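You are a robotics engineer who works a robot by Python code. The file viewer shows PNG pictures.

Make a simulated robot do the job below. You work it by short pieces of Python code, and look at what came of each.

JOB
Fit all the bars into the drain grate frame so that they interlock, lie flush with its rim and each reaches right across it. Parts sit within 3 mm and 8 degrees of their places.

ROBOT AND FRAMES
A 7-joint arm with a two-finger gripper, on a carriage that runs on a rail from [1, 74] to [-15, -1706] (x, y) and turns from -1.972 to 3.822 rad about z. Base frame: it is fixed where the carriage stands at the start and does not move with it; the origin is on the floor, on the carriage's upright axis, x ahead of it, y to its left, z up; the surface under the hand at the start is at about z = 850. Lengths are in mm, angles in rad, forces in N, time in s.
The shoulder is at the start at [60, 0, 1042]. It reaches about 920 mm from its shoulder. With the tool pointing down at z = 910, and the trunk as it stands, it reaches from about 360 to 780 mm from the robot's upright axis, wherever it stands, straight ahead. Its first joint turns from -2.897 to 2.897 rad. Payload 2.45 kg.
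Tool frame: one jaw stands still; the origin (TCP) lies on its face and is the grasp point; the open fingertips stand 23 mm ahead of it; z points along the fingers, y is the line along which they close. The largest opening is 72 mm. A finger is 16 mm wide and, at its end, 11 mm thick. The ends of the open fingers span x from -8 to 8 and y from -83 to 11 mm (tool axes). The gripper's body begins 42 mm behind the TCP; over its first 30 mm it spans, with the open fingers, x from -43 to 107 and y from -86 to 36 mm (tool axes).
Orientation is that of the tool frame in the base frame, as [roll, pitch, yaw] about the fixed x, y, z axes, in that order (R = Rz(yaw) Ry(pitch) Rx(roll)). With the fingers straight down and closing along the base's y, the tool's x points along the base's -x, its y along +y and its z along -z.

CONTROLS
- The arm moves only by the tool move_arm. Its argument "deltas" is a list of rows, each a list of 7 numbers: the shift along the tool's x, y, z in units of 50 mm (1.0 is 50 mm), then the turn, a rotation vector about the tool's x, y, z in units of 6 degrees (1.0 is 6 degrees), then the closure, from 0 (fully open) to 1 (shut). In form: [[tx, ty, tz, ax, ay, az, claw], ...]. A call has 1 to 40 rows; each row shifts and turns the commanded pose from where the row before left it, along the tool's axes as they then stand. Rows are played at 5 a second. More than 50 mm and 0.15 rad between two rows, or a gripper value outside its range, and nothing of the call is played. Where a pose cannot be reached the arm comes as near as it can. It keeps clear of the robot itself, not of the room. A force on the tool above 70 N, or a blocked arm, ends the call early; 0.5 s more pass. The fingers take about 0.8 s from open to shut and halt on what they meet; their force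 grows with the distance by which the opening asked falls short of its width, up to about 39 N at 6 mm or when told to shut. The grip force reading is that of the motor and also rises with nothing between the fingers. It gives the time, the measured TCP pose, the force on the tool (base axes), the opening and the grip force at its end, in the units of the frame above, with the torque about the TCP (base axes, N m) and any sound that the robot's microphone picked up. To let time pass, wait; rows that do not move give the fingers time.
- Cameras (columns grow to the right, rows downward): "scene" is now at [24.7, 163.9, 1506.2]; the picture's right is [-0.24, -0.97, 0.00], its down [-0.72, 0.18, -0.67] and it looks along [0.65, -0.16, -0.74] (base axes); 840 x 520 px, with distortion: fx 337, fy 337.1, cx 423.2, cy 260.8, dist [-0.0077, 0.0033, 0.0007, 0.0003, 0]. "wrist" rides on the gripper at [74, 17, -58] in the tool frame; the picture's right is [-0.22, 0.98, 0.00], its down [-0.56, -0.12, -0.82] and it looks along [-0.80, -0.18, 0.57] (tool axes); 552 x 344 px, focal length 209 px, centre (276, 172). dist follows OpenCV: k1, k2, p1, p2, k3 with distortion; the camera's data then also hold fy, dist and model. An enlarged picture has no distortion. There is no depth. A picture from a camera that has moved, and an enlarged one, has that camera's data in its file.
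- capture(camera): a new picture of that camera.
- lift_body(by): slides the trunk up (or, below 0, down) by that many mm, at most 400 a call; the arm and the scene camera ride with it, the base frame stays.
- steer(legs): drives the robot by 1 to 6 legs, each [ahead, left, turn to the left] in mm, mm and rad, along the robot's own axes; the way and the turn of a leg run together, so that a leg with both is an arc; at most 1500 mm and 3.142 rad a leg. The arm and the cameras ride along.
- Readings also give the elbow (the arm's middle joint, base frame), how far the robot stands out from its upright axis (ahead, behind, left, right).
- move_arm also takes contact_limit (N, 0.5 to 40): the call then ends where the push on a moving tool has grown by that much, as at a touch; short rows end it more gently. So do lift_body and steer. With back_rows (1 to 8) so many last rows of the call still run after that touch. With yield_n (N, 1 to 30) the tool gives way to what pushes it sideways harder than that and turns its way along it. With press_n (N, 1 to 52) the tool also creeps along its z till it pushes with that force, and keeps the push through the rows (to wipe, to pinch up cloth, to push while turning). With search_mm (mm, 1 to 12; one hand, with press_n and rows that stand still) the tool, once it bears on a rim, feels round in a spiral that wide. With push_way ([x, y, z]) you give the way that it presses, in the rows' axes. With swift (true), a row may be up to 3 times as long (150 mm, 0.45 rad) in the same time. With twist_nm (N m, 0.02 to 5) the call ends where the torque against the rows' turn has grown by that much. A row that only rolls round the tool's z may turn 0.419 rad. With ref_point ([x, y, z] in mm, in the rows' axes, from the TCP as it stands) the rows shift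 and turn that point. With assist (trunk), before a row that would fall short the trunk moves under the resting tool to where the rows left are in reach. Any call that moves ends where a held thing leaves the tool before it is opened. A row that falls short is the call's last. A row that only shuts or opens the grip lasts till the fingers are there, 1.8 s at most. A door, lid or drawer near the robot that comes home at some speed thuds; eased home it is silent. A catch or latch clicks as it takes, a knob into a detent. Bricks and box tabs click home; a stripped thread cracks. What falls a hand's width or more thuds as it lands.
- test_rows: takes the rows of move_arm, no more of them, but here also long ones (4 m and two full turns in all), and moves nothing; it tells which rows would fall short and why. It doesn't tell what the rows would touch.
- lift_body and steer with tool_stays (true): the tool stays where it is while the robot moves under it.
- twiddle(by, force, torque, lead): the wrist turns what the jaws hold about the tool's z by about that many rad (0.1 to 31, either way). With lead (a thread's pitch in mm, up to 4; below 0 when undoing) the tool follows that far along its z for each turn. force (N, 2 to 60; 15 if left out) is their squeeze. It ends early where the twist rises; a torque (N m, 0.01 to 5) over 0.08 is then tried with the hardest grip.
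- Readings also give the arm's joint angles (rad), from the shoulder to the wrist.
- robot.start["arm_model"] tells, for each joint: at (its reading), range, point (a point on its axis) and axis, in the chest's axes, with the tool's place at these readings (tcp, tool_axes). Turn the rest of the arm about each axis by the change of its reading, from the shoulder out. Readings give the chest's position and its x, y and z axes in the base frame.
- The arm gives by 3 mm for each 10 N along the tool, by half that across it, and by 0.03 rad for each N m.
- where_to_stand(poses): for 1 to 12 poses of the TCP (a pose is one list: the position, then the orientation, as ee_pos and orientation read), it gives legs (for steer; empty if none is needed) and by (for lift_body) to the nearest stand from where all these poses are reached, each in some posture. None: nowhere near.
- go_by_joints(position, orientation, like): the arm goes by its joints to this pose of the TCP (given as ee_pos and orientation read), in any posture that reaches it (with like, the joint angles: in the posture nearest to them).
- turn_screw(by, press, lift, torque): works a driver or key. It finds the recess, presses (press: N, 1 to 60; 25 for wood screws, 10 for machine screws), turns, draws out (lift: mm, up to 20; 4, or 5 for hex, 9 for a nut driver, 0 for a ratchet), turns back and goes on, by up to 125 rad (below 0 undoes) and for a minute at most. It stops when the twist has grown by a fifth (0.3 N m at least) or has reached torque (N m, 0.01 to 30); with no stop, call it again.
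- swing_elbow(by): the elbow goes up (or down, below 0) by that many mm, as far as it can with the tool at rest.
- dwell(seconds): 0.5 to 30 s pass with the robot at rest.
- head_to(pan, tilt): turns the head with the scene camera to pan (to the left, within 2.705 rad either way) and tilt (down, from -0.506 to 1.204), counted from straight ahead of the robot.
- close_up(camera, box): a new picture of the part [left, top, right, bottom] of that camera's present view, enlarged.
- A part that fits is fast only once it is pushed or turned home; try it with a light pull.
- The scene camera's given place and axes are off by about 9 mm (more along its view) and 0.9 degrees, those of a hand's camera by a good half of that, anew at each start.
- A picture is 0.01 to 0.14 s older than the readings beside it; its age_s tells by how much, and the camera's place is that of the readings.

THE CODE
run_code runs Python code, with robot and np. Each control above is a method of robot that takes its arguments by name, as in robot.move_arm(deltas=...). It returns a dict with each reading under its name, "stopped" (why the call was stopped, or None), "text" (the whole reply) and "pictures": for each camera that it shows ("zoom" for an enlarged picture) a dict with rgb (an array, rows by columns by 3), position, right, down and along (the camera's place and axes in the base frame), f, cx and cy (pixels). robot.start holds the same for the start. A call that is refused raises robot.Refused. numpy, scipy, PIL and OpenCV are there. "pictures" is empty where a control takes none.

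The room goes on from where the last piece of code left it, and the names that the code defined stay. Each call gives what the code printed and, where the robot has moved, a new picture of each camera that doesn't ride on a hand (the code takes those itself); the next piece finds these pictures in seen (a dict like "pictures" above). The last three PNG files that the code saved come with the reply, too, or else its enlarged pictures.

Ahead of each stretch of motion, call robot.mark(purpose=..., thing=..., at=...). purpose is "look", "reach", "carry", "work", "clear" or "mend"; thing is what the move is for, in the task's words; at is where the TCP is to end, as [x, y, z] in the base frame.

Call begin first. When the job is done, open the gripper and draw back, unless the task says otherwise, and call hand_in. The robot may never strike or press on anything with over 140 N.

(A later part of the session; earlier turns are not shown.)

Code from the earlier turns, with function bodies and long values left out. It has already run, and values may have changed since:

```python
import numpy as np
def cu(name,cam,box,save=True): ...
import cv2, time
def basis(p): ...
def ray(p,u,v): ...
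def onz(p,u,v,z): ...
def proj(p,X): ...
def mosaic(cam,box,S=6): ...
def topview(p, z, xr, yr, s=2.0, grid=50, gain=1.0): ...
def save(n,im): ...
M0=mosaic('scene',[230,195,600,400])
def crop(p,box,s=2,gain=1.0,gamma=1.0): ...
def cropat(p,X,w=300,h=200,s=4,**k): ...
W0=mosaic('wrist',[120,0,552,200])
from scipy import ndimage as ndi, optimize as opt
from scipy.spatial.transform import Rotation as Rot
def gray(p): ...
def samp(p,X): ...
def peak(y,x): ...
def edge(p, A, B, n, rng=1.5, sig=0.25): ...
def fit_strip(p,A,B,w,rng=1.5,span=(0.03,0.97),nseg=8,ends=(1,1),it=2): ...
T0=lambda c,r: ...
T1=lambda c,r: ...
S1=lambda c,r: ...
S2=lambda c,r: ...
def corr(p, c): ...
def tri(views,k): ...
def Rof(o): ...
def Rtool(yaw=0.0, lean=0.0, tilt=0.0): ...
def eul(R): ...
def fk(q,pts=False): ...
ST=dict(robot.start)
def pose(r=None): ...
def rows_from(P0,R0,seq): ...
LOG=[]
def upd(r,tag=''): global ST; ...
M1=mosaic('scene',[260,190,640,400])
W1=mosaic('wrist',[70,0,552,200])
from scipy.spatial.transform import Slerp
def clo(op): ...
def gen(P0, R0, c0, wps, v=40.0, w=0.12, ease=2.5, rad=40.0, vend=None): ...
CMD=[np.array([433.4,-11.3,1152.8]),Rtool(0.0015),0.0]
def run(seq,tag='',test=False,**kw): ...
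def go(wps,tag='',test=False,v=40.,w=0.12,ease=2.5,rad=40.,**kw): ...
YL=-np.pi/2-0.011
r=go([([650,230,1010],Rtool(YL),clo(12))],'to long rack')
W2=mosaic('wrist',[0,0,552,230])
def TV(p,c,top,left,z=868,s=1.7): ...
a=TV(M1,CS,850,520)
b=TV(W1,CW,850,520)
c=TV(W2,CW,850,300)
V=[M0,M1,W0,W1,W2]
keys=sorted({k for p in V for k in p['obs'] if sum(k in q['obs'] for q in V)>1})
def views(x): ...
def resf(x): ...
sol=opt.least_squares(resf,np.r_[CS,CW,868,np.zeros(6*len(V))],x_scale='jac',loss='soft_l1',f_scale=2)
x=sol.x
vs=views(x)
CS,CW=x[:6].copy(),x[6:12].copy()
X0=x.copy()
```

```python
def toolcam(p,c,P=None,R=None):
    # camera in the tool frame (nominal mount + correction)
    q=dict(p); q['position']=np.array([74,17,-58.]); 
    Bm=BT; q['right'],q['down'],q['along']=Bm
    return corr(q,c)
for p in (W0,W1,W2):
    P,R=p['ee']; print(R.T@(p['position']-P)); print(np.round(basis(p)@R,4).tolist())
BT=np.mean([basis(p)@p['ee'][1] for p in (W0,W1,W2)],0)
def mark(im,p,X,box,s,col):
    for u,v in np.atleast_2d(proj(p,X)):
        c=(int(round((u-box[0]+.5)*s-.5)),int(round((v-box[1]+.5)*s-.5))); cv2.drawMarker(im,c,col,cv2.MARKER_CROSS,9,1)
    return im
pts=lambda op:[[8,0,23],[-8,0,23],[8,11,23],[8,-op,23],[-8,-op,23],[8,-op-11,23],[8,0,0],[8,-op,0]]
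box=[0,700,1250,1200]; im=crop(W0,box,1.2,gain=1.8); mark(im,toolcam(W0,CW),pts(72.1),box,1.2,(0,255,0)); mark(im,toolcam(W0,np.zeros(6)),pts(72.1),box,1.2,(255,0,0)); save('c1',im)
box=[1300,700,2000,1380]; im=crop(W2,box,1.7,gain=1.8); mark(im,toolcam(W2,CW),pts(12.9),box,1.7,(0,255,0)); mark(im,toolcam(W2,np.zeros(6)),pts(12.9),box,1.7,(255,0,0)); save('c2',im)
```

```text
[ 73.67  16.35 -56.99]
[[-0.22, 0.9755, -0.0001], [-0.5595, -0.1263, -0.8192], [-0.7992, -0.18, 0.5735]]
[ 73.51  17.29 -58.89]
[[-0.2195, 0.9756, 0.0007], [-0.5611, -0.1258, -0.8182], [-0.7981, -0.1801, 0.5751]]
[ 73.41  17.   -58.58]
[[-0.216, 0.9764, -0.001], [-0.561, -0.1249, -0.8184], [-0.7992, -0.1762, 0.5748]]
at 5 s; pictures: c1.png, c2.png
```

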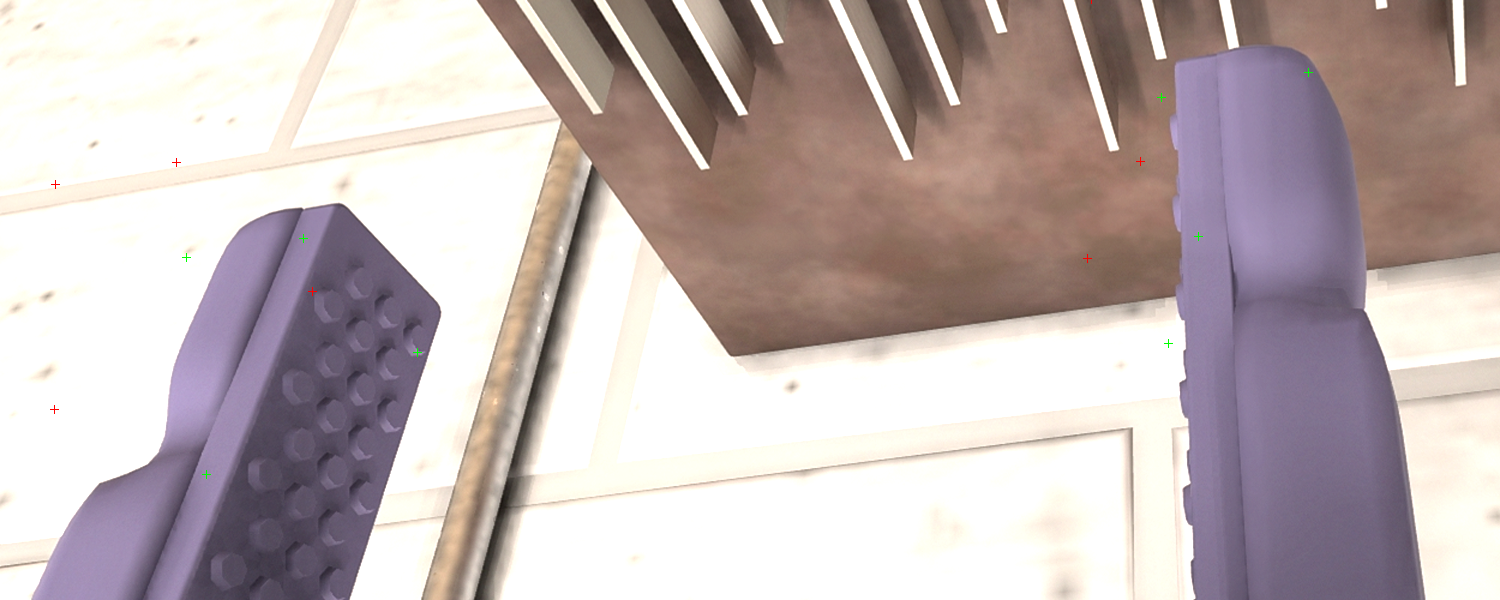

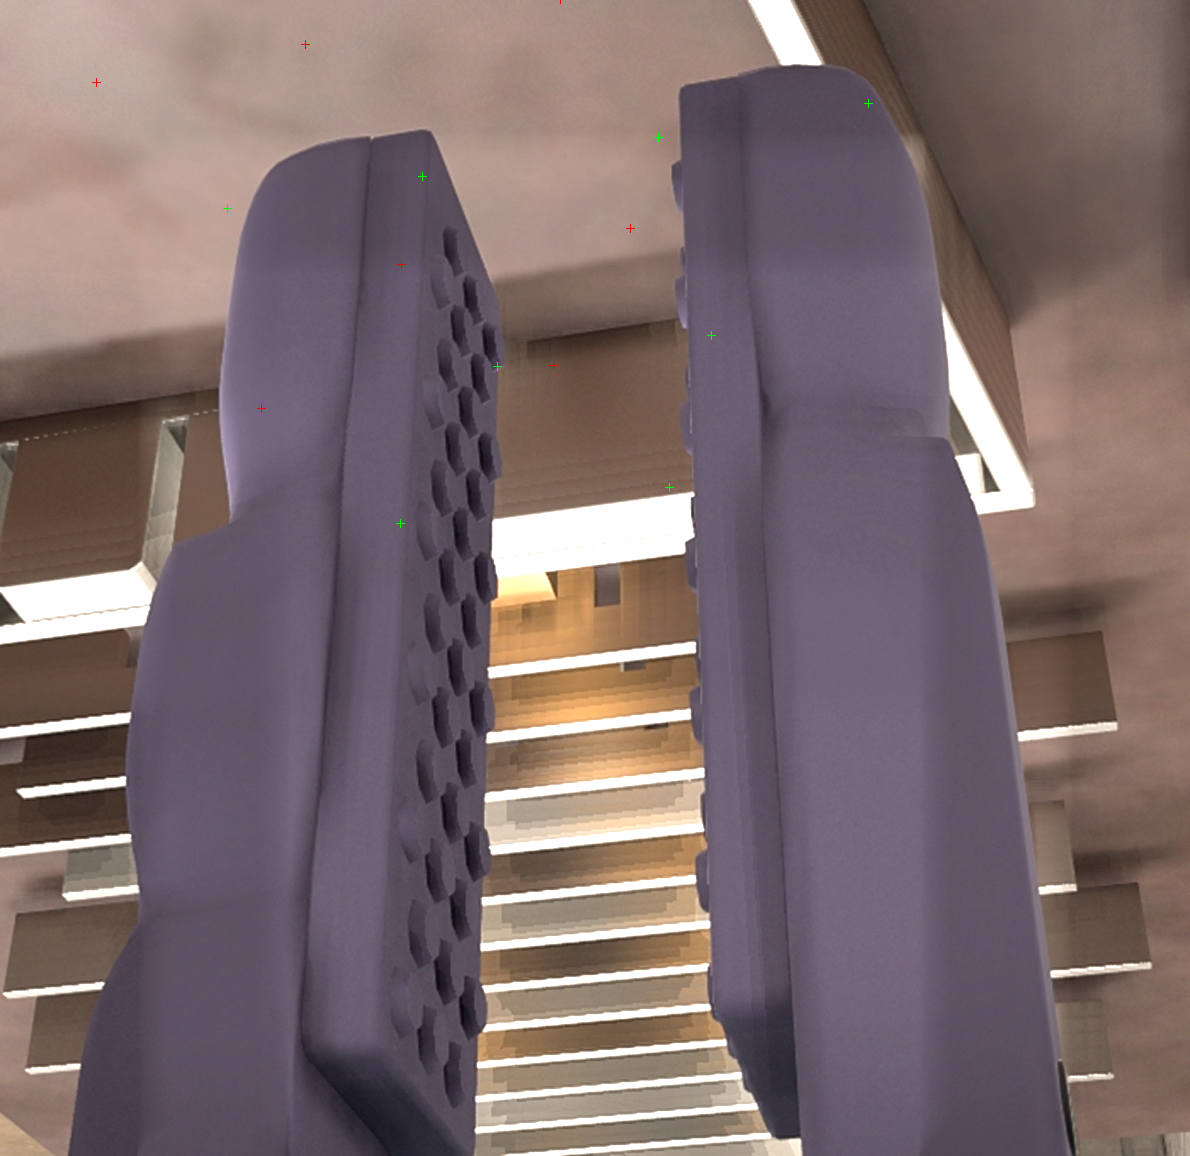

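```python
def uncrop(box,s,c,r): return np.array([box[0]+(c+.5)/s-.5,box[1]+(r+.5)/s-.5])
FING=[(W0,(1,0),uncrop([0,700],1.2,1175.5,62)),(W0,(1,72.1),uncrop([0,700],1.2,342,203)),(W0,(-1,72.1),uncrop([0,700],1.2,441,308)),
      (W2,(1,0),uncrop([1300,700],1.7,680,87)),(W2,(1,12.9),uncrop([1300,700],1.7,431,129)),(W2,(-1,12.9),uncrop([1300,700],1.7,498,300))]
PT=np.array([73.6,16.9,-58.1])
def toolcam(p,c):
    q=dict(p); q['position']=PT; q['right'],q['down'],q['along']=BT
    return corr(q,c)
def fing_res(cw,f):
    r=[[(f[0]-0.3)/0.3,(f[1]-8)/0.3,(f[2]-23)/0.4]]
    for p,(sx,op),uv in FING:
        X=[sx*f[1],f[0] if op==0 else -op-f[0],f[2]]
        r.append((proj(toolcam(p,cw),X)-uv)/1.5)
    return np.concatenate(r)
def resf2(x): return np.r_[resf(x[:-3]),fing_res(x[6:12],x[-3:])]
sol=opt.least_squares(resf2,np.r_[X0,0.3,8,23],x_scale='jac',loss='soft_l1',f_scale=2); x=sol.x
print(x[:3],x[3:6]*1000,x[6:9],x[9:12]*1000,x[12],x[-3:],sol.cost); print(x[13:-3].reshape(-1,6)*[1,1,1,1e3,1e3,1e3])
print(np.sqrt(np.diag(np.linalg.inv(sol.jac.T@sol.jac)))[:13]); print(fing_res(x[6:12],x[-3:]))
vs=views(x[:-3]); X0=x[:-3].copy(); CS,CW=x[:6].copy(),x[6:12].copy(); print(toolcam(W0,CW)['position'])
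for k in keys: 
    if k[0]!='c' or k[:2] in('c0','c7'): X=tri(vs,k); print(k,X,[round(float(np.linalg.norm(proj(p,X)-p['obs'][k])),1) for p in vs if k in p['obs']])
zr=tri(vs,'Fwf')[2]
save('t0',topview(vs[1],zr,(360,810),(30,470),3))
save('t1',topview(vs[4],zr,(360,810),(30,300),3))
```

```text
[-3.12 -7.55 -5.31] [  4.47 -12.28   8.72] [ -6.43  -0.86 -14.96] [1.   7.39 2.65] 875.0066729853346 [ 0.63  7.41 23.08] 45.85739930547254
[[-0.1   0.11 -0.28  0.04  0.2  -0.01]
 [ 0.08 -0.16  0.24 -0.02 -0.23  0.03]
 [-0.2  -0.01 -0.91  0.43 -0.06 -0.12]
 [ 0.33  0.16  0.65 -0.12  0.4   0.12]
 [ 0.01 -0.12  0.26 -0.29 -0.19 -0.01]]
[0.98 0.75 1.24 0.   0.   0.   0.17 0.35 0.42 0.   0.   0.   0.69]
[ 1.12 -1.98  0.2  -0.08 -0.4  -0.2  -0.09 -0.27 -0.45 -0.28  0.01  0.35  0.01  0.31  0.99]
[ 87.44  13.41 -65.99]
Fwf [672.01  53.58 884.65] [1.0, 0.2, 0.7, 1.6, 0.4]
Fwn [373.54  56.39 884.9 ] [0.9, 0.9, 0.1]
L0r [701.79  58.71 885.05] [0.3, 0.3, 0.9, 0.6, 1.4]
L1r [727.64  58.61 885.05] [0.5, 0.3, 0.7, 0.9, 1.4]
L2r [753.86  58.36 884.8 ] [1.0, 0.3, 0.3, 1.0, 1.7]
L3r [780.27  66.38 884.57] [0.4, 0.5, 0.9, 0.6, 0.3]
c0f [663.53  11.45 875.  ] [0.4, 0.6, 0.7, 0.9]
c0n [441.44  13.33 875.04] [0.1, 0.1, 0.2]
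c7f [ 687.24 -142.85  874.95] [0.3, 0.5, 0.4, 0.8, 0.2]
c7n [ 415.16 -140.58  874.93] [0.3, 0.2, 0.6, 0.4]
tc [ 794.75 -328.04  848.91] [1.7, 0.8, 0.7, 1.1, 2.0]
wl1 [804.44  79.87 893.27] [1.8, 1.8, 1.8]
wl2 [804.47  64.88 893.11] [1.1, 1.2, 2.2]
wl3 [802.68  67.99 918.  ] [0.5, 0.6]
wl4 [803.33  14.07 922.24] [0.6, 0.7]
at 5 s; pictures: t0.png, t1.png
```

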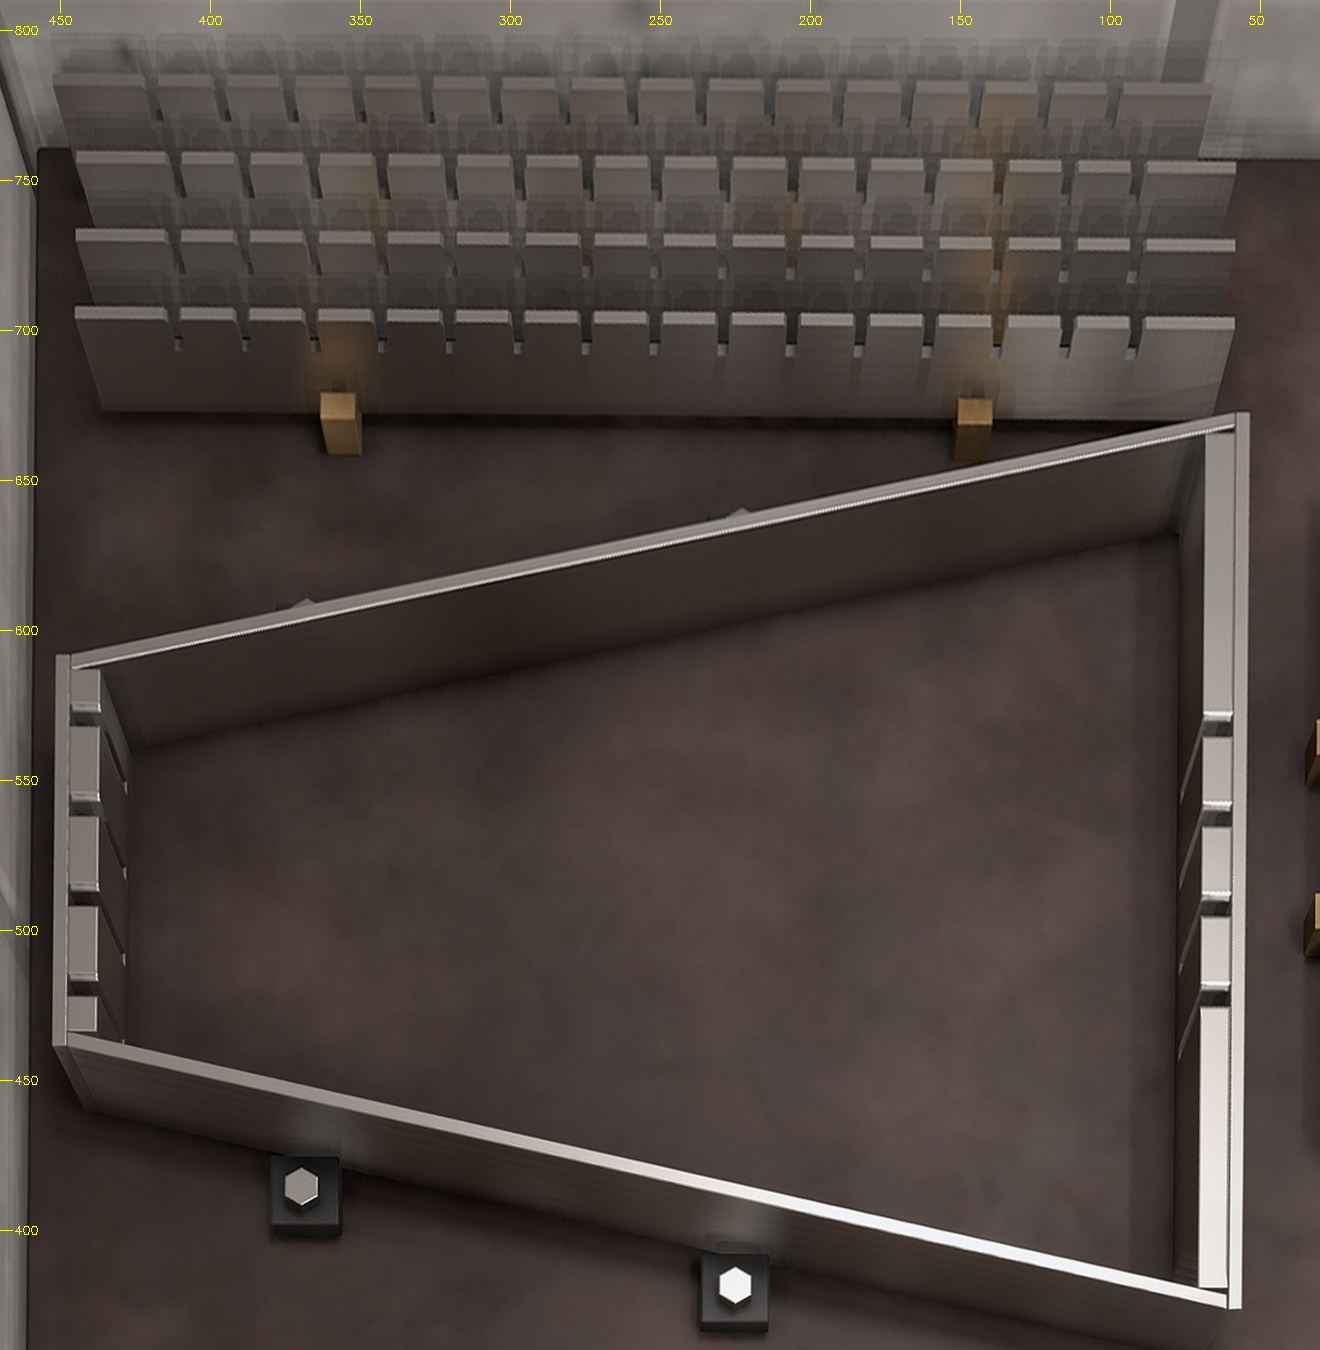

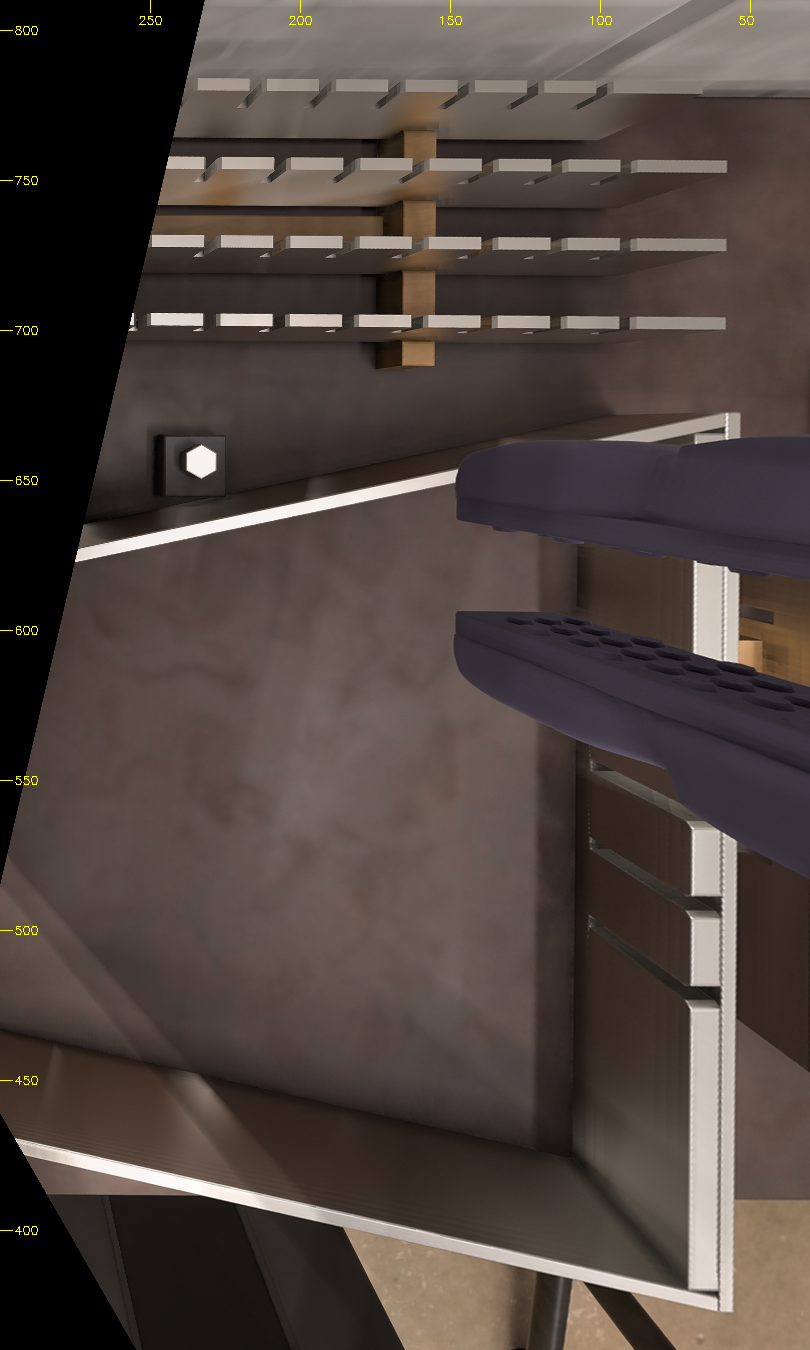

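```python
G=dict(fx=525.0,fy=252.6,fa=-0.0093,zr=884.8,Ho=198.6,Hb=184.2,Wo=149.2,No=65.0,so=106.3,si=101.9,sb=-0.2155,
       zL=884.8,T=4.0,HL=193.1,q=22.7,zc=875.0,t=3.0)
for j,(xx,yy) in enumerate([(703.7,251.7),(729.6,251.6),(755.7,251.4),(782.2,259.3)]): G[f'Lx{j}'],G[f'Ly{j}'],G[f'La{j}']=xx,yy,-0.0093
for i in range(15):
    f=onz(vs[0],*M0['obs'][f'c{i}f'],875); n=onz(vs[0],*M0['obs'][f'c{i}n'],875)
    G[f'cx{i}'],G[f'cy{i}']=(f+n)[:2]/2; G[f'ca{i}']=np.arctan2(*(f-n)[[1,0]]); G[f'cl{i}']=np.linalg.norm(f-n)/2
def place(x,y,a,z,E):
    E=np.array(E,float); c,s=np.cos(a),np.sin(a); R=np.array([[c,s],[-s,c]]); o=np.zeros((len(E),3,3))
    o[:,0,:2]=E[:,0:2]@R+[x,y]; o[:,1,:2]=E[:,2:4]@R+[x,y]; o[:,2,:2]=E[:,4:6]@R; o[:,:2,2]=z
    return o
def e_frame(g):
    Ho,Hb,Wo,No,so,si,sb=[g[k] for k in('Ho','Hb','Wo','No','so','si','sb')]; E=[]
    E+=[(-Wo+2,-Ho,Wo-2,-Ho,0,-1),(-No+2,Ho,No-2,Ho,0,1)]
    for a,b in[(-138,-51),(-39,-21),(-9,9),(21,39),(51,138)]: E.append((a,-Hb,b,-Hb,0,1))
    for a,b in[(-39,-21),(-9,9),(21,39)]: E.append((a,Hb,b,Hb,0,-1))
    k=np.hypot(1,sb)
    for s in(1,-1):
        E+=[(s*(so-180*sb),-180,s*(so+180*sb),180,s/k,-sb/k),(s*(si-180*sb),-180,s*(si+180*sb),180,-s/k,sb/k)]
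        E+=[(s*Wo,-Ho+.8,s*Wo,-Ho+3.5,s,0),(s*No,Ho-.8,s*No,Ho-3.5,s,0)]
    return place(g['fx'],g['fy'],g['fa'],g['zr'],E)
def long_edges(g):
    T,HL,q=g['T']/2,g['HL'],g['q']; E=[]
    for k in range(16):
        a=(k-8)*q+4 if k>0 else -HL+1; b=(k-7)*q-4 if k<15 else HL-1
        E+=[(T,a,T,b,1,0),(-T,a,-T,b,-1,0)]
    E+=[(-T*.6,HL,T*.6,HL,0,1),(-T*.6,-HL,T*.6,-HL,0,-1)]
    return E
def e_long(g,j): return place(g[f'Lx{j}'],g[f'Ly{j}'],g[f'La{j}'],g.get(f'Lz{j}',g['zL']),long_edges(g))
def e_cross(g,i):
    l,t=g[f'cl{i}'],g['t']/2
    return place(g[f'cx{i}'],g[f'cy{i}'],g[f'ca{i}'],g.get(f'cz{i}',g['zc']),[(-l+2,t,l-2,t,0,1),(-l+2,-t,l-2,-t,0,-1),(l,-t*.6,l,t*.6,1,0),(-l,-t*.6,-l,t*.6,-1,0)])
def e_obj(g,o): return e_frame(g) if o=='F' else e_long(g,int(o[1:])) if o[0]=='L' else e_cross(g,int(o[1:]))
def occl(p):
    if 'mask' not in p:
        im=cv2.GaussianBlur(p['rgb'],(0,0),1.5).astype(np.float32); r,g,b=im[...,0],im[...,1],im[...,2]
        m=((b>g*1.13+2)&(b>r*1.04))|((b>r*1.15+3)&(g>r*1.1))
        m=cv2.morphologyEx(m.astype(np.uint8),cv2.MORPH_OPEN,np.ones((5,5),np.uint8))
        p['mask']=cv2.dilate(m,np.ones((11,11),np.uint8))>0
    return p['mask']
def measure(p,cam,EE,rng=1.0,seg=20.,ming=5.):
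    # p holds the picture, cam the corrected camera; returns rows (edge index,u,v)
    g=gray(p); m=occl(p); H,W=g.shape; out=[]; Bm=basis(cam)
    for ei,(A,B,n) in enumerate(EE):
        L=np.linalg.norm(B-A); ns=max(1,int(round(L/seg)))
        for k in range(ns):
            a=A+(B-A)*k/ns; b=A+(B-A)*(k+1)/ns
            if min((a-cam['position'])@Bm[2],(b-cam['position'])@Bm[2])<20: continue
            ua,ub,um,un=proj(cam,[a,b,(a+b)/2,(a+b)/2+n]); d=ub-ua; l=np.linalg.norm(d)
            if l<1.5: continue
            d/=l; nn=np.array([-d[1],d[0]]); sc=(un-um)@nn
            if sc<0: nn=-nn; sc=-sc
            if sc<1.0: continue
            R=max(rng*sc,2.0); o=np.arange(-R-3,R+3.01,0.25); t=np.linspace(0,1,max(3,int(l)))
            Q=ua+t[:,None,None]*(ub-ua)+o[None,:,None]*nn
            if Q.min()<1 or Q[...,0].max()>W-2 or Q[...,1].max()>H-2: continue
            if m[Q[...,1].astype(int),Q[...,0].astype(int)].any(): continue
            I=ndi.map_coordinates(g,[Q[...,1],Q[...,0]],order=1).mean(0)
            gr=-ndi.gaussian_filter1d(I,0.6/0.25,order=1,mode='nearest')/0.25; mm=np.abs(o)<=R
            e,s=peak(gr[mm],o[mm])
            if s<ming or abs(e)>R-0.3: continue
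            out.append((ei,*((ua+ub)/2+nn*e),sc))
    return np.array(out).reshape(-1,4)
def eres(cam,EE,ms):
    if len(ms)==0: return np.zeros(0)
    E=EE[ms[:,0].astype(int)]; Bm=basis(cam); a=(E[:,0]-cam['position'])@Bm.T; b=(E[:,1]-cam['position'])@Bm.T
    l=np.cross(a,b); l/=np.hypot(l[:,0],l[:,1])[:,None]
    l*=np.sign(((E[:,2]@Bm.T)*l).sum(1))[:,None]
    return l[:,0]*(ms[:,1]-cam['cx'])+l[:,1]*(ms[:,2]-cam['cy'])+l[:,2]*cam['f']
for i,p in enumerate(V): p['d']=X0[13+6*i:19+6*i].copy(); p['objs']=['F']+[f'L{j}' for j in range(4)]+([f'c{i}' for i in range(15)] if p is not W2 else [])
FG=np.array([0.63,7.41,23.08]); FW=1.0
def cam_of(p,cs=None,cw=None,d=None,fw=None):
    q=corr({k:p[k] for k in('position','right','down','along','f','cx','cy')},((CS if cs is None else cs) if p['cam']=='s' else (CW if cw is None else cw))+(p['d'] if d is None else d))
    if p['cam']=='w': q['f']=p['f']*(FW if fw is None else fw)
    return q
def allE(g,objs): return np.concatenate([e_obj(g,o) for o in objs])
def BA(V,names,rng=1.0,freef=False):
    global CS,CW,FG,FW
    for p in V: p['ms']=measure(p,cam_of(p),allE(G,p['objs']),rng)
    nn=len(names)
    def un(x): g=dict(G); g.update(zip(names,x[:nn])); return g,x[nn:nn+6],x[nn+6:nn+12],x[nn+12:nn+15],x[nn+15],x[nn+16:].reshape(-1,6)
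    x0=np.r_[[G[k] for k in names],CS,CW,FG,FW,np.concatenate([p['d'] for p in V])]
    def f(x):
        g,cs,cw,fg,fw,D=un(x); r=[cs/[6,6,9,.012,.012,.012],cw/[5,5,8,.007,.007,.007],(D/[.55,.55,.55,.001,.001,.001]).ravel(),fing_res(cw,fg),[(fw-1)/(0.02 if freef else 1e-5)],(x[:nn]-x0[:nn])/5]
        ca={}
        for p,d in zip(V,D):
            for o in p['objs']:
                if o not in ca: ca[o]=e_obj(g,o)
            e=eres(cam_of(p,cs,cw,d,fw),np.concatenate([ca[o] for o in p['objs']]),p['ms'])/(0.5+0.08*p['ms'][:,3]); r.append(np.sign(e)*np.sqrt(np.log1p(e*e)))
        return np.concatenate(r)
    sol=opt.least_squares(f,x0,x_scale='jac',max_nfev=25)
    g,CS,CW,FG,FW,D=un(sol.x); G.update(g)
    for p,d in zip(V,D):
        p['d']=d; e=eres(cam_of(p),allE(G,p['objs']),p['ms']); print(len(e),'med px %.2f'%np.median(abs(e)),d*[1,1,1,1e3,1e3,1e3])
    print('CS',CS*[1,1,1,1e3,1e3,1e3],'CW',CW*[1,1,1,1e3,1e3,1e3],FG,FW,toolcam(W0,CW)['position'])
t=time.time()
BA(V,list(G),1.3); BA(V,list(G),0.7); print(time.time()-t)
print({k:round(float(v),4 if k[1:2]=='a' or k=='sb' else 2) for k,v in G.items()})
```

```text
539 med px 0.07 [ 0.11  0.03 -0.02  0.08 -0.15  0.17]
539 med px 0.08 [-0.14 -0.09 -0.01 -0.05  0.06 -0.11]
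448 med px 0.10 [ 0.12  0.23 -0.94  0.35  0.39 -0.7 ]
449 med px 0.12 [ 0.04 -0.13  0.59 -0.92  0.79  0.05]
87 med px 0.13 [ 0.13 -0.1   0.47  0.58 -0.8   0.49]
CS [ -2.92  -7.5   -6.87   4.71 -13.27   7.96] CW [ -6.47  -0.9  -15.09   0.43   7.87   2.45] [ 0.64  7.43 23.05] 1.0000000354164853 [ 87.58  13.39 -66.03]
567 med px 0.06 [ 0.13  0.03 -0.04  0.09 -0.16  0.15]
564 med px 0.08 [-0.16 -0.1   0.01 -0.07  0.07 -0.1 ]
463 med px 0.11 [ 0.13  0.32 -0.91  0.37  0.37 -0.64]
484 med px 0.13 [ 0.07 -0.2   0.63 -1.18  0.77  0.1 ]
112 med px 0.16 [ 0.11 -0.12  0.36  0.82 -0.74  0.29]
CS [ -3.14  -7.68  -7.13   4.44 -13.13   7.78] CW [ -6.48  -0.88 -15.11   0.58   7.95   2.15] [ 0.64  7.43 23.05] 1.0000000167320413 [ 87.58  13.39 -66.06]
30.84477734565735
{'fx': 524.71, 'fy': 254.48, 'fa': -0.0077, 'zr': 884.86, 'Ho': 199.07, 'Hb': 184.33, 'Wo': 149.68, 'No': 65.36, 'so': 107.49, 'si': 102.65, 'sb': -0.2175, 'zL': 885.27, 'T': 4.07, 'HL': 193.63, 'q': 22.7, 'zc': 874.8, 't': 3.05, 'Lx0': 703.77, 'Ly0': 253.03, 'La0': -0.0077, 'Lx1': 729.78, 'Ly1': 252.82, 'La1': -0.0077, 'Lx2': 755.81, 'Ly2': 252.59, 'La2': -0.0077, 'Lx3': 781.89, 'Ly3': 260.66, 'La3': -0.0071, 'cx0': 553.12, 'cy0': 12.86, 'ca0': -0.0075, 'cl0': 111.36, 'cx1': 552.9, 'cy1': -9.19, 'ca1': -0.0074, 'cl1': 76.37, 'cx2': 552.77, 'cy2': -31.23, 'ca2': -0.0074, 'cl2': 131.43, 'cx3': 557.12, 'cy3': -53.09, 'ca3': -0.0073, 'cl3': 91.4, 'cx4': 552.39, 'cy4': -75.34, 'ca4': -0.0073, 'cl4': 66.39, 'cx5': 552.26, 'cy5': -97.39, 'ca5': -0.0074, 'cl5': 121.46, 'cx6': 552.09, 'cy6': -119.44, 'ca6': -0.0073, 'cl6': 101.46, 'cx7': 551.94, 'cy7': -141.49, 'ca7': -0.0074, 'cl7': 136.48, 'cx8': 551.74, 'cy8': -163.54, 'ca8': -0.0074, 'cl8': 81.42, 'cx9': 551.59, 'cy9': -185.59, 'ca9': -0.0075, 'cl9': 106.46, 'cx10': 551.43, 'cy10':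 -207.63, 'ca10': -0.0074, 'cl10': 126.47, 'cx11': 551.25, 'cy11': -229.67, 'ca11': -0.0075, 'cl11': 71.42, 'cx12': 551.11, 'cy12': -251.71, 'ca12': -0.0074, 'cl12': 96.45, 'cx13': 550.95, 'cy13': -273.75, 'ca13': -0.0073, 'cl13': 116.48, 'cx14': 550.75, 'cy14': -295.78, 'ca14': -0.0073, 'cl14': 86.41}
at 5 s; pictures: none, as the robot has not moved
```

```python
def rect(p,cam,O,ex,ey,ar,br,s=8,gain=1.5,tick=5):
    a=np.arange(ar[0],ar[1],1/s); b=np.arange(br[1],br[0],-1/s); X=np.array(O,float)+a[None,:,None]*np.array(ex,float)+b[:,None,None]*np.array(ey,float)
    uv=proj(cam,X).astype(np.float32); im=cv2.remap(p['rgb'],uv[...,0],uv[...,1],cv2.INTER_CUBIC); im=(255*((im/255.)*gain).clip(0,1)**0.8).astype(np.uint8)
    if tick:
        for t in np.arange(np.ceil(ar[0]/tick)*tick,ar[1],tick):
            c=int(round((t-ar[0])*s)); cv2.line(im,(c,0),(c,6),(255,255,0),1)
            if round(t/tick)%2==0: cv2.putText(im,'%g'%t,(c-8,18),0,0.35,(255,255,0),1)
        for t in np.arange(np.ceil(br[0]/tick)*tick,br[1],tick):
            r=int(round((br[1]-t)*s)); cv2.line(im,(0,r),(6,r),(255,255,0),1); cv2.putText(im,'%g'%t,(8,r+4),0,0.35,(255,255,0),1)
    return im
def Fax():
    a=G['fa']; return np.array([G['fx'],G['fy'],G['zr']]),np.array([np.cos(a),np.sin(a),0]),np.array([-np.sin(a),np.cos(a),0])
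O,eu,ev=Fax(); ez=np.array([0,0,1.])
ims=[rect(W2,cam_of(W2),O-ev*G['Hb'],eu,ez,(-65,65),(-38,5),10),
     rect(M1,cam_of(M1),O,eu,ev,(-65,65),(180,203),10),rect(M1,cam_of(M1),O,eu,ev,(-65,65),(-203,-180),10),rect(W1,cam_of(W1),O,eu,ev,(-65,65),(-203,-180),10)]
save('c1',np.concatenate(ims,0))
L0=np.array([G['Lx0']-2,G['Ly0'],G['zL']])
ims=[rect(M1,cam_of(M1),L0,ev,ez,(a,a+135),(-38,5),10) for a in(-198,-67,63)]
save('c2',np.concatenate(ims,0))
wf=robot.capture(camera='wrist')['pictures']['wrist']; tc=toolcam(wf,CW)
save('c3',rect(wf,tc,[0,0,-42],[0,1,0],[1,0,0],(-100,50),(-50,50),7,1.2))
```

```text
at 5 s; pictures: c1.png, c2.png, c3.png
```

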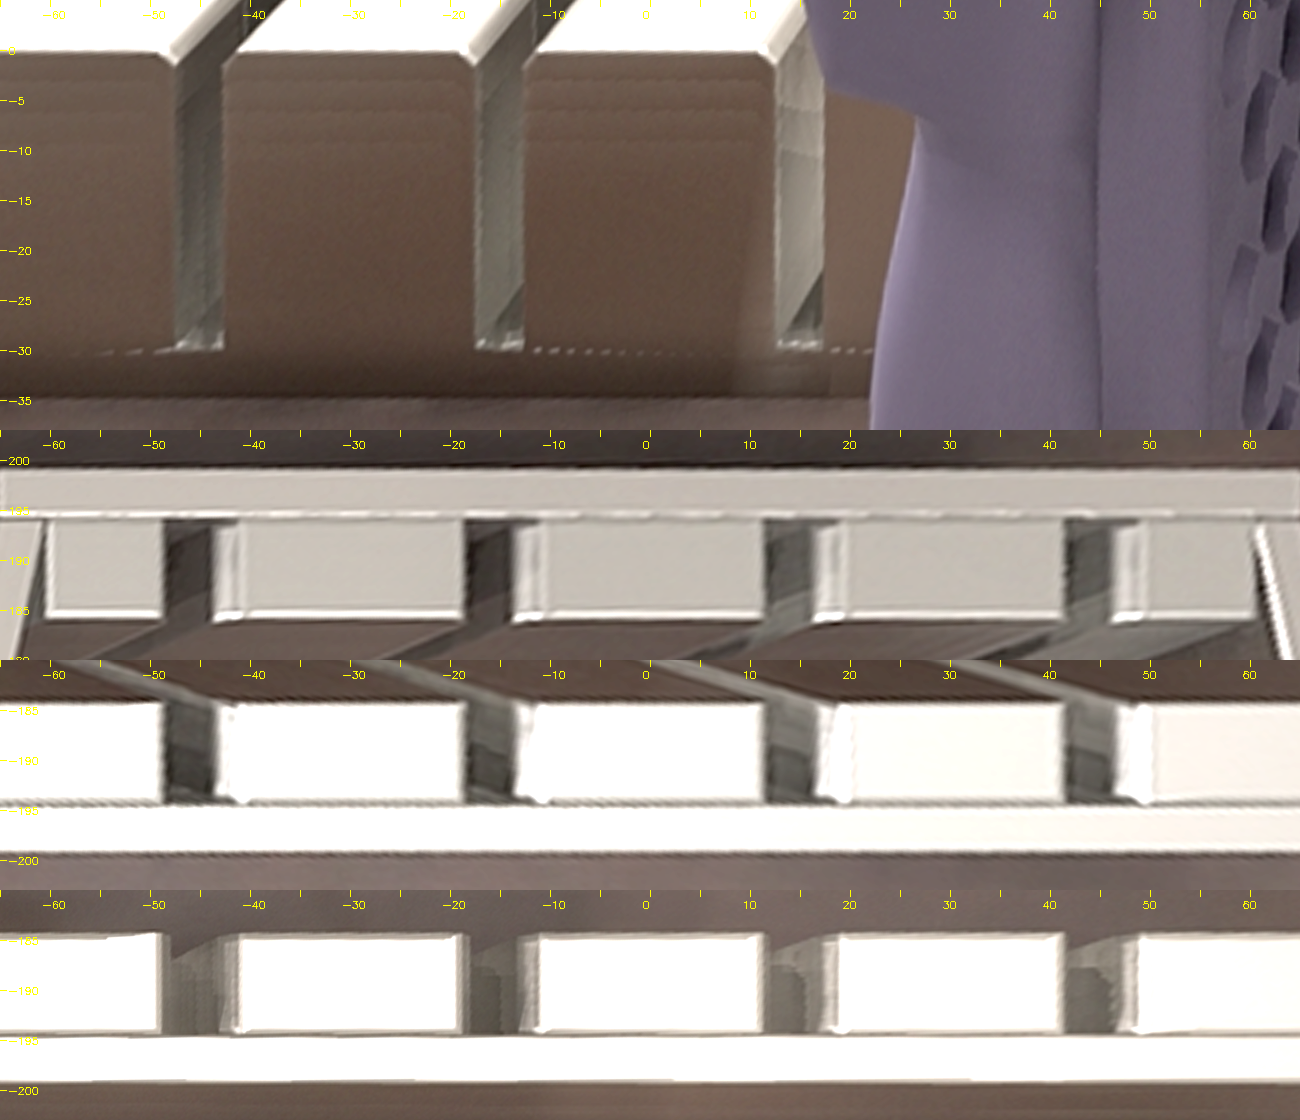

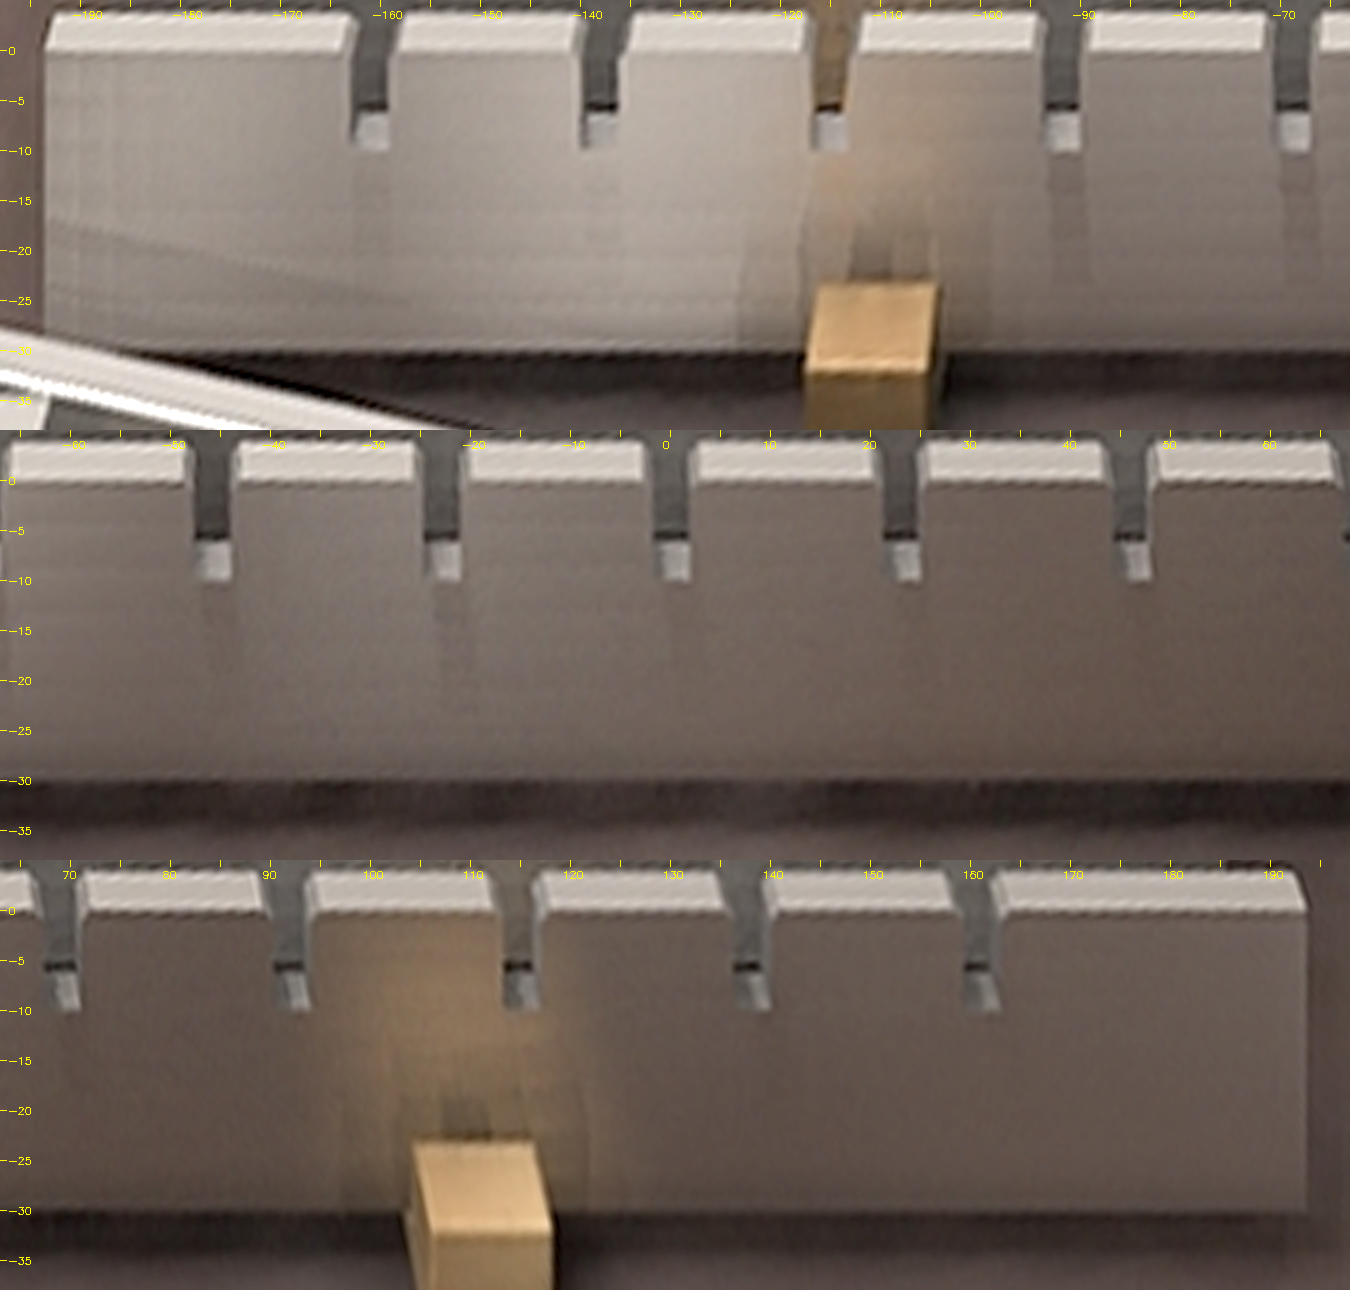

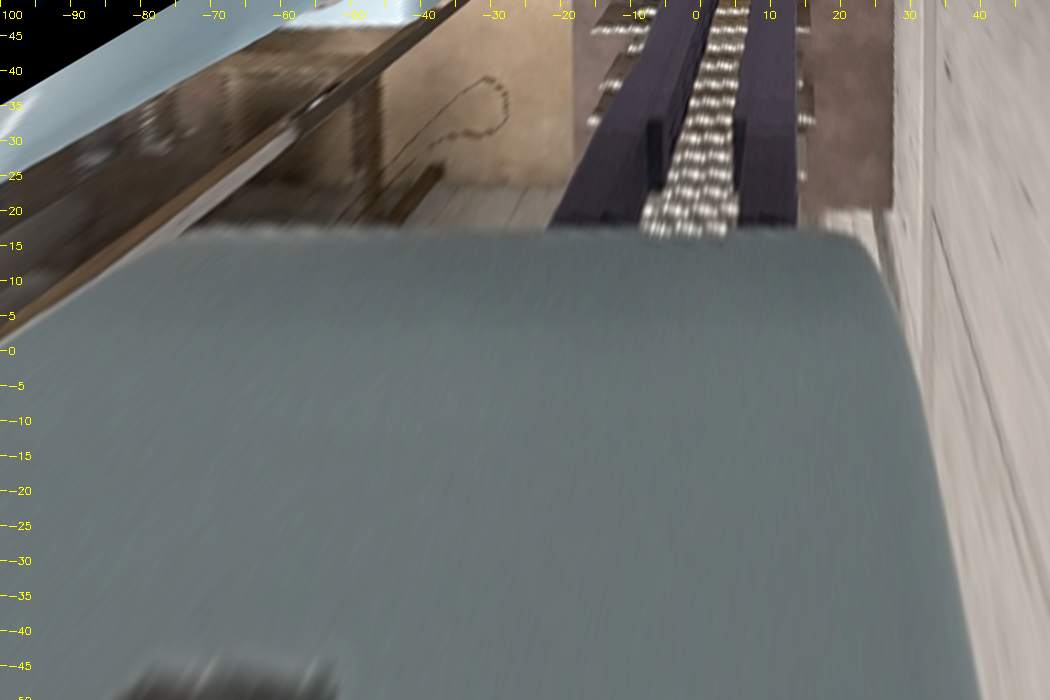

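```python
G['q']=22.95
def tcp_of(cam):
    tc=toolcam(W0,CW); R=basis(cam).T@basis(tc); return cam['position']-R@tc['position'],R
def loc(p,objs,rngs=(2.0,0.8),verbose=True):
    p.setdefault('d',np.zeros(6)); p['objs']=objs; EE=allE(G,objs)
    for rng in rngs:
        ms=measure(p,cam_of(p),EE,rng,seg=15)
        def f(d):
            e=eres(cam_of(p,d=d),EE,ms)/(0.3+0.08*ms[:,3]); return np.r_[np.sign(e)*np.sqrt(np.log1p(e*e)),d/[.7,.7,.7,.0012,.0012,.0012]]
        sol=opt.least_squares(f,p['d'],x_scale=[1,1,1,.003,.003,.003]); p['d']=sol.x
    p['ms']=ms; e=eres(cam_of(p),EE,ms)
    if verbose: print('loc n',len(e),'med px %.2f'%np.median(abs(e)),'d',p['d']*[1,1,1,1e3,1e3,1e3],'sd',np.sqrt(np.diag(np.linalg.inv(sol.jac.T@sol.jac)))*[1,1,1,1e3,1e3,1e3])
    return cam_of(p)
def wshot(box=(0,0,552,230),S=3):
    p=mosaic('wrist',list(box),S); p['cam']='w'; p['ee']=pose(); p['d']=np.zeros(6); p['cmd']=(CMD[0].copy(),CMD[1].copy()); return p
def overlay(p,cam,EE,s=1.0,col=(0,255,0)):
    im=cv2.resize(p['rgb'],None,fx=s,fy=s,interpolation=cv2.INTER_AREA if s<1 else cv2.INTER_CUBIC)
    for A,B,n in EE:
        if min((A-cam['position'])@cam['along'],(B-cam['position'])@cam['along'])<10: continue
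        a,b=((proj(cam,[A,B])+.5)*s-.5)*16
        if max(abs(a).max(),abs(b).max())<1e6: cv2.line(im,tuple(int(v) for v in a),tuple(int(v) for v in b),col,1,cv2.LINE_AA,4)
    return im
def err(p):
    P,R=tcp_of(cam_of(p)); dP=P-CMD[0]; dR=Rot.from_matrix(R@CMD[1].T).as_rotvec(); print('true tcp',P,'true-cmd',dP,'rot mrad',dR*1e3); return dP,dR
dP,dR=err(W2)
YL=-np.pi/2-0.0077
def comp(P,R,dP,dR): return np.array(P,float)-dP,Rot.from_rotvec(-dR).as_matrix()@R
P,R=comp([708.5,253,919],Rtool(YL),dP,dR)
r=go([(P+[0,0,25],R,clo(12)),(P,R,clo(12))],'hover L0',rad=25,v=35)
W3=wshot(); cam=loc(W3,['F','L0','L1','L2','L3']); dP,dR=err(W3)
save('w',overlay(W3,cam,allE(G,W3['objs']),0.9))
```

```text
true tcp [ 651.72  232.3  1008.97] true-cmd [ 1.72  2.3  -1.03] rot mrad [-3.97 -0.24  1.  ]
hover L0 t 6.6 pos [707.0, 250.7, 917.1] ori [3.141, -0.005, 1.562] F [0.4, 1.1, -0.1] M [-0.01, 0.01, -0.01] op 12.9 ff 0.1 stop None
   rows 6 meas-cmd [ 0.22 -0.   -2.93] rot mrad [ 1.02 -0.87 -0.1 ] q [-0.372, 1.035, -0.223, 1.042, -0.133, 1.278, 1.374]
loc n 89 med px 0.09 d [-0.28 -1.18 -0.41  0.33 -0.02  0.36] sd [0.12 0.29 0.48 0.57 0.52 0.61]
true tcp [707.48 252.71 917.81] true-cmd [ 0.7   2.01 -2.22] rot mrad [-0.19  1.36  0.86]
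at 7 s; pictures: scene, w.png
```

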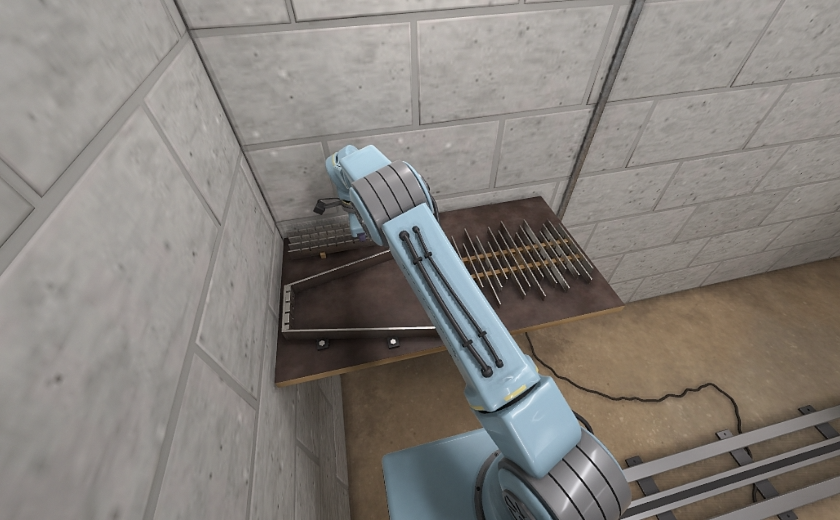

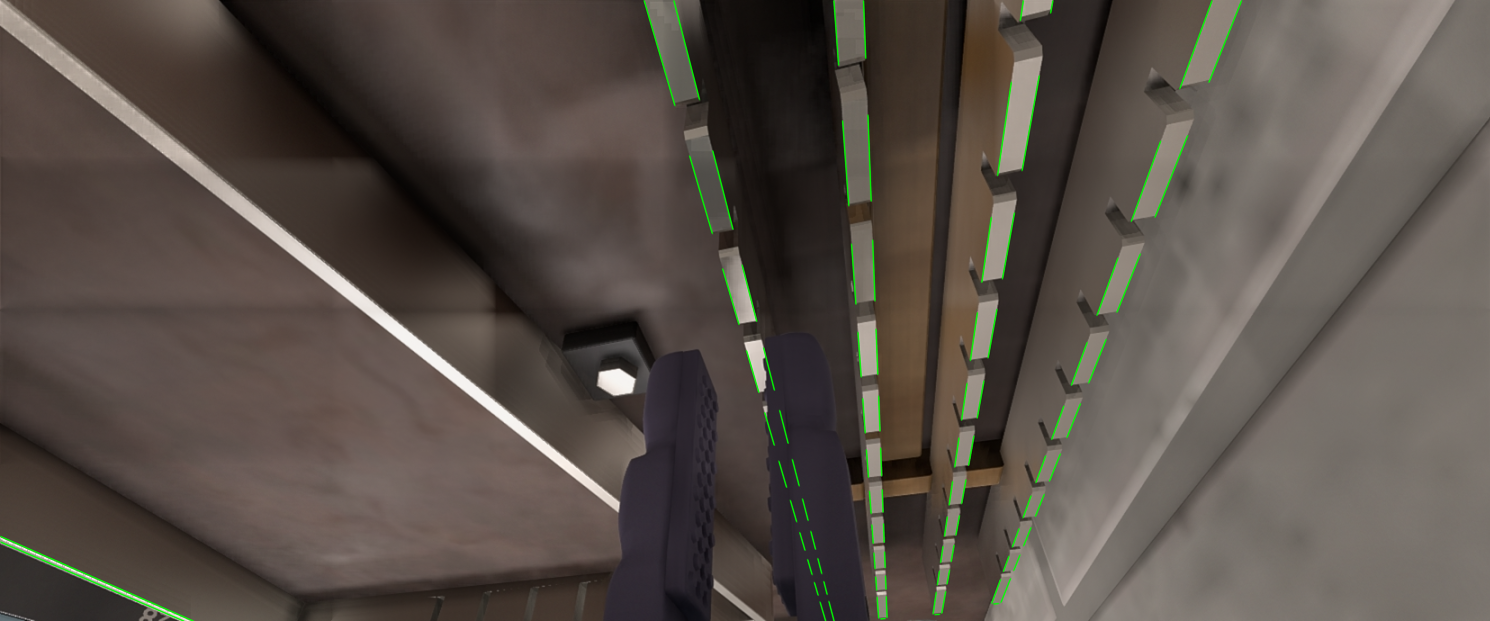

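```python
G['gap']=2.65
def long_edges(g):
    T,HL,q,gp=g['T']/2,g['HL'],g['q'],g['gap']; E=[]
    for k in range(16):
        a=(k-8)*q+4 if k>0 else -HL+1; b=(k-7)*q-4 if k<15 else HL-1
        E+=[(T,a,T,b,1,0),(-T,a,-T,b,-1,0)]
    E+=[(-T*.6,HL,T*.6,HL,0,1),(-T*.6,-HL,T*.6,-HL,0,-1)]
    for k in range(-7,8): E+=[(-T*.6,k*q+gp,T*.6,k*q+gp,0,-1),(-T*.6,k*q-gp,T*.6,k*q-gp,0,1)]
    return E
V.append(W3)
BA(V,[k for k in G if k[0]!='c'],0.7)
print({k:round(float(v),4 if k[1:2]=='a' or k=='sb' else 2) for k,v in G.items() if k[0]!='c'})
dP,dR=err(W3)
xf=G['Lx0']+2; yb=G['Ly0']
P,R=comp([xf,yb,888],Rtool(YL),dP,dR)
seq=gen(*CMD,[(P+[1.6,0,4],R,clo(12)),(P,R,clo(12))],v=14,rad=3,ease=1.5)+[(P,R,1.0)]
r=run(seq,'grip L0')
W4=wshot((0,0,552,260)); cam=loc(W4,['F','L1','L2','L3']); dP,dR=err(W4)
save('w',overlay(W4,cam,allE(G,['F','L0','L1','L2','L3']),0.9))
```

```text
666 med px 0.07 [ 0.12  0.03 -0.03  0.09 -0.15  0.14]
682 med px 0.09 [-0.15 -0.09  0.   -0.06  0.06 -0.09]
533 med px 0.10 [ 0.19  0.43 -1.01  0.3   0.41 -0.59]
561 med px 0.12 [ 0.07 -0.11  0.54 -1.27  0.94  0.18]
165 med px 0.13 [ 0.27 -0.03  0.08  0.66 -0.96 -0.1 ]
81 med px 0.06 [ 0.06 -0.33  0.47  0.31  0.13  0.28]
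CS [ -2.92  -7.66  -7.35   4.57 -13.39   7.72] CW [ -6.44  -0.89 -15.11   0.55   7.7    2.02] [ 0.65  7.43 23.05] 1.000000027937244 [ 87.57  13.43 -66.05]
{'fx': 524.55, 'fy': 254.47, 'fa': -0.0076, 'zr': 885.14, 'Ho': 199.07, 'Hb': 184.32, 'Wo': 149.68, 'No': 65.36, 'so': 107.46, 'si': 102.67, 'sb': -0.2174, 'zL': 885.32, 'T': 4.08, 'HL': 193.72, 'q': 23.03, 'zc': 874.97, 't': 3.05, 'Lx0': 703.88, 'Ly0': 253.13, 'La0': -0.0077, 'Lx1': 729.9, 'Ly1': 252.93, 'La1': -0.0077, 'Lx2': 755.94, 'Ly2': 252.74, 'La2': -0.0077, 'Lx3': 782.03, 'Ly3': 260.77, 'La3': -0.0071, 'gap': 2.8425}
true tcp [707.56 251.45 918.01] true-cmd [ 0.78  0.75 -2.02] rot mrad [-0.21  1.35  1.03]
grip L0 t 8.5 pos [705.8, 252.0, 889.1] ori [-3.14, -0.005, 1.562] F [-1.1, 0.3, 0.1] M [0.04, 0.02, 0.04] op 4.0 ff 37.5 stop None
   rows 5 meas-cmd [ 0.7  -0.39 -0.92] rot mrad [ 4.81  2.9  -0.06] q [-0.374, 1.07, -0.218, 1.056, -0.106, 1.218, 1.391]
loc n 108 med px 0.10 d [ 0.41  1.24 -0.23 -0.25 -0.7   0.26] sd [0.08 0.06 0.06 0.44 0.42 0.33]
true tcp [706.36 253.05 890.39] true-cmd [1.26 0.66 0.37] rot mrad [3.69 3.36 0.72]
at 9 s; pictures: scene, w.png
```

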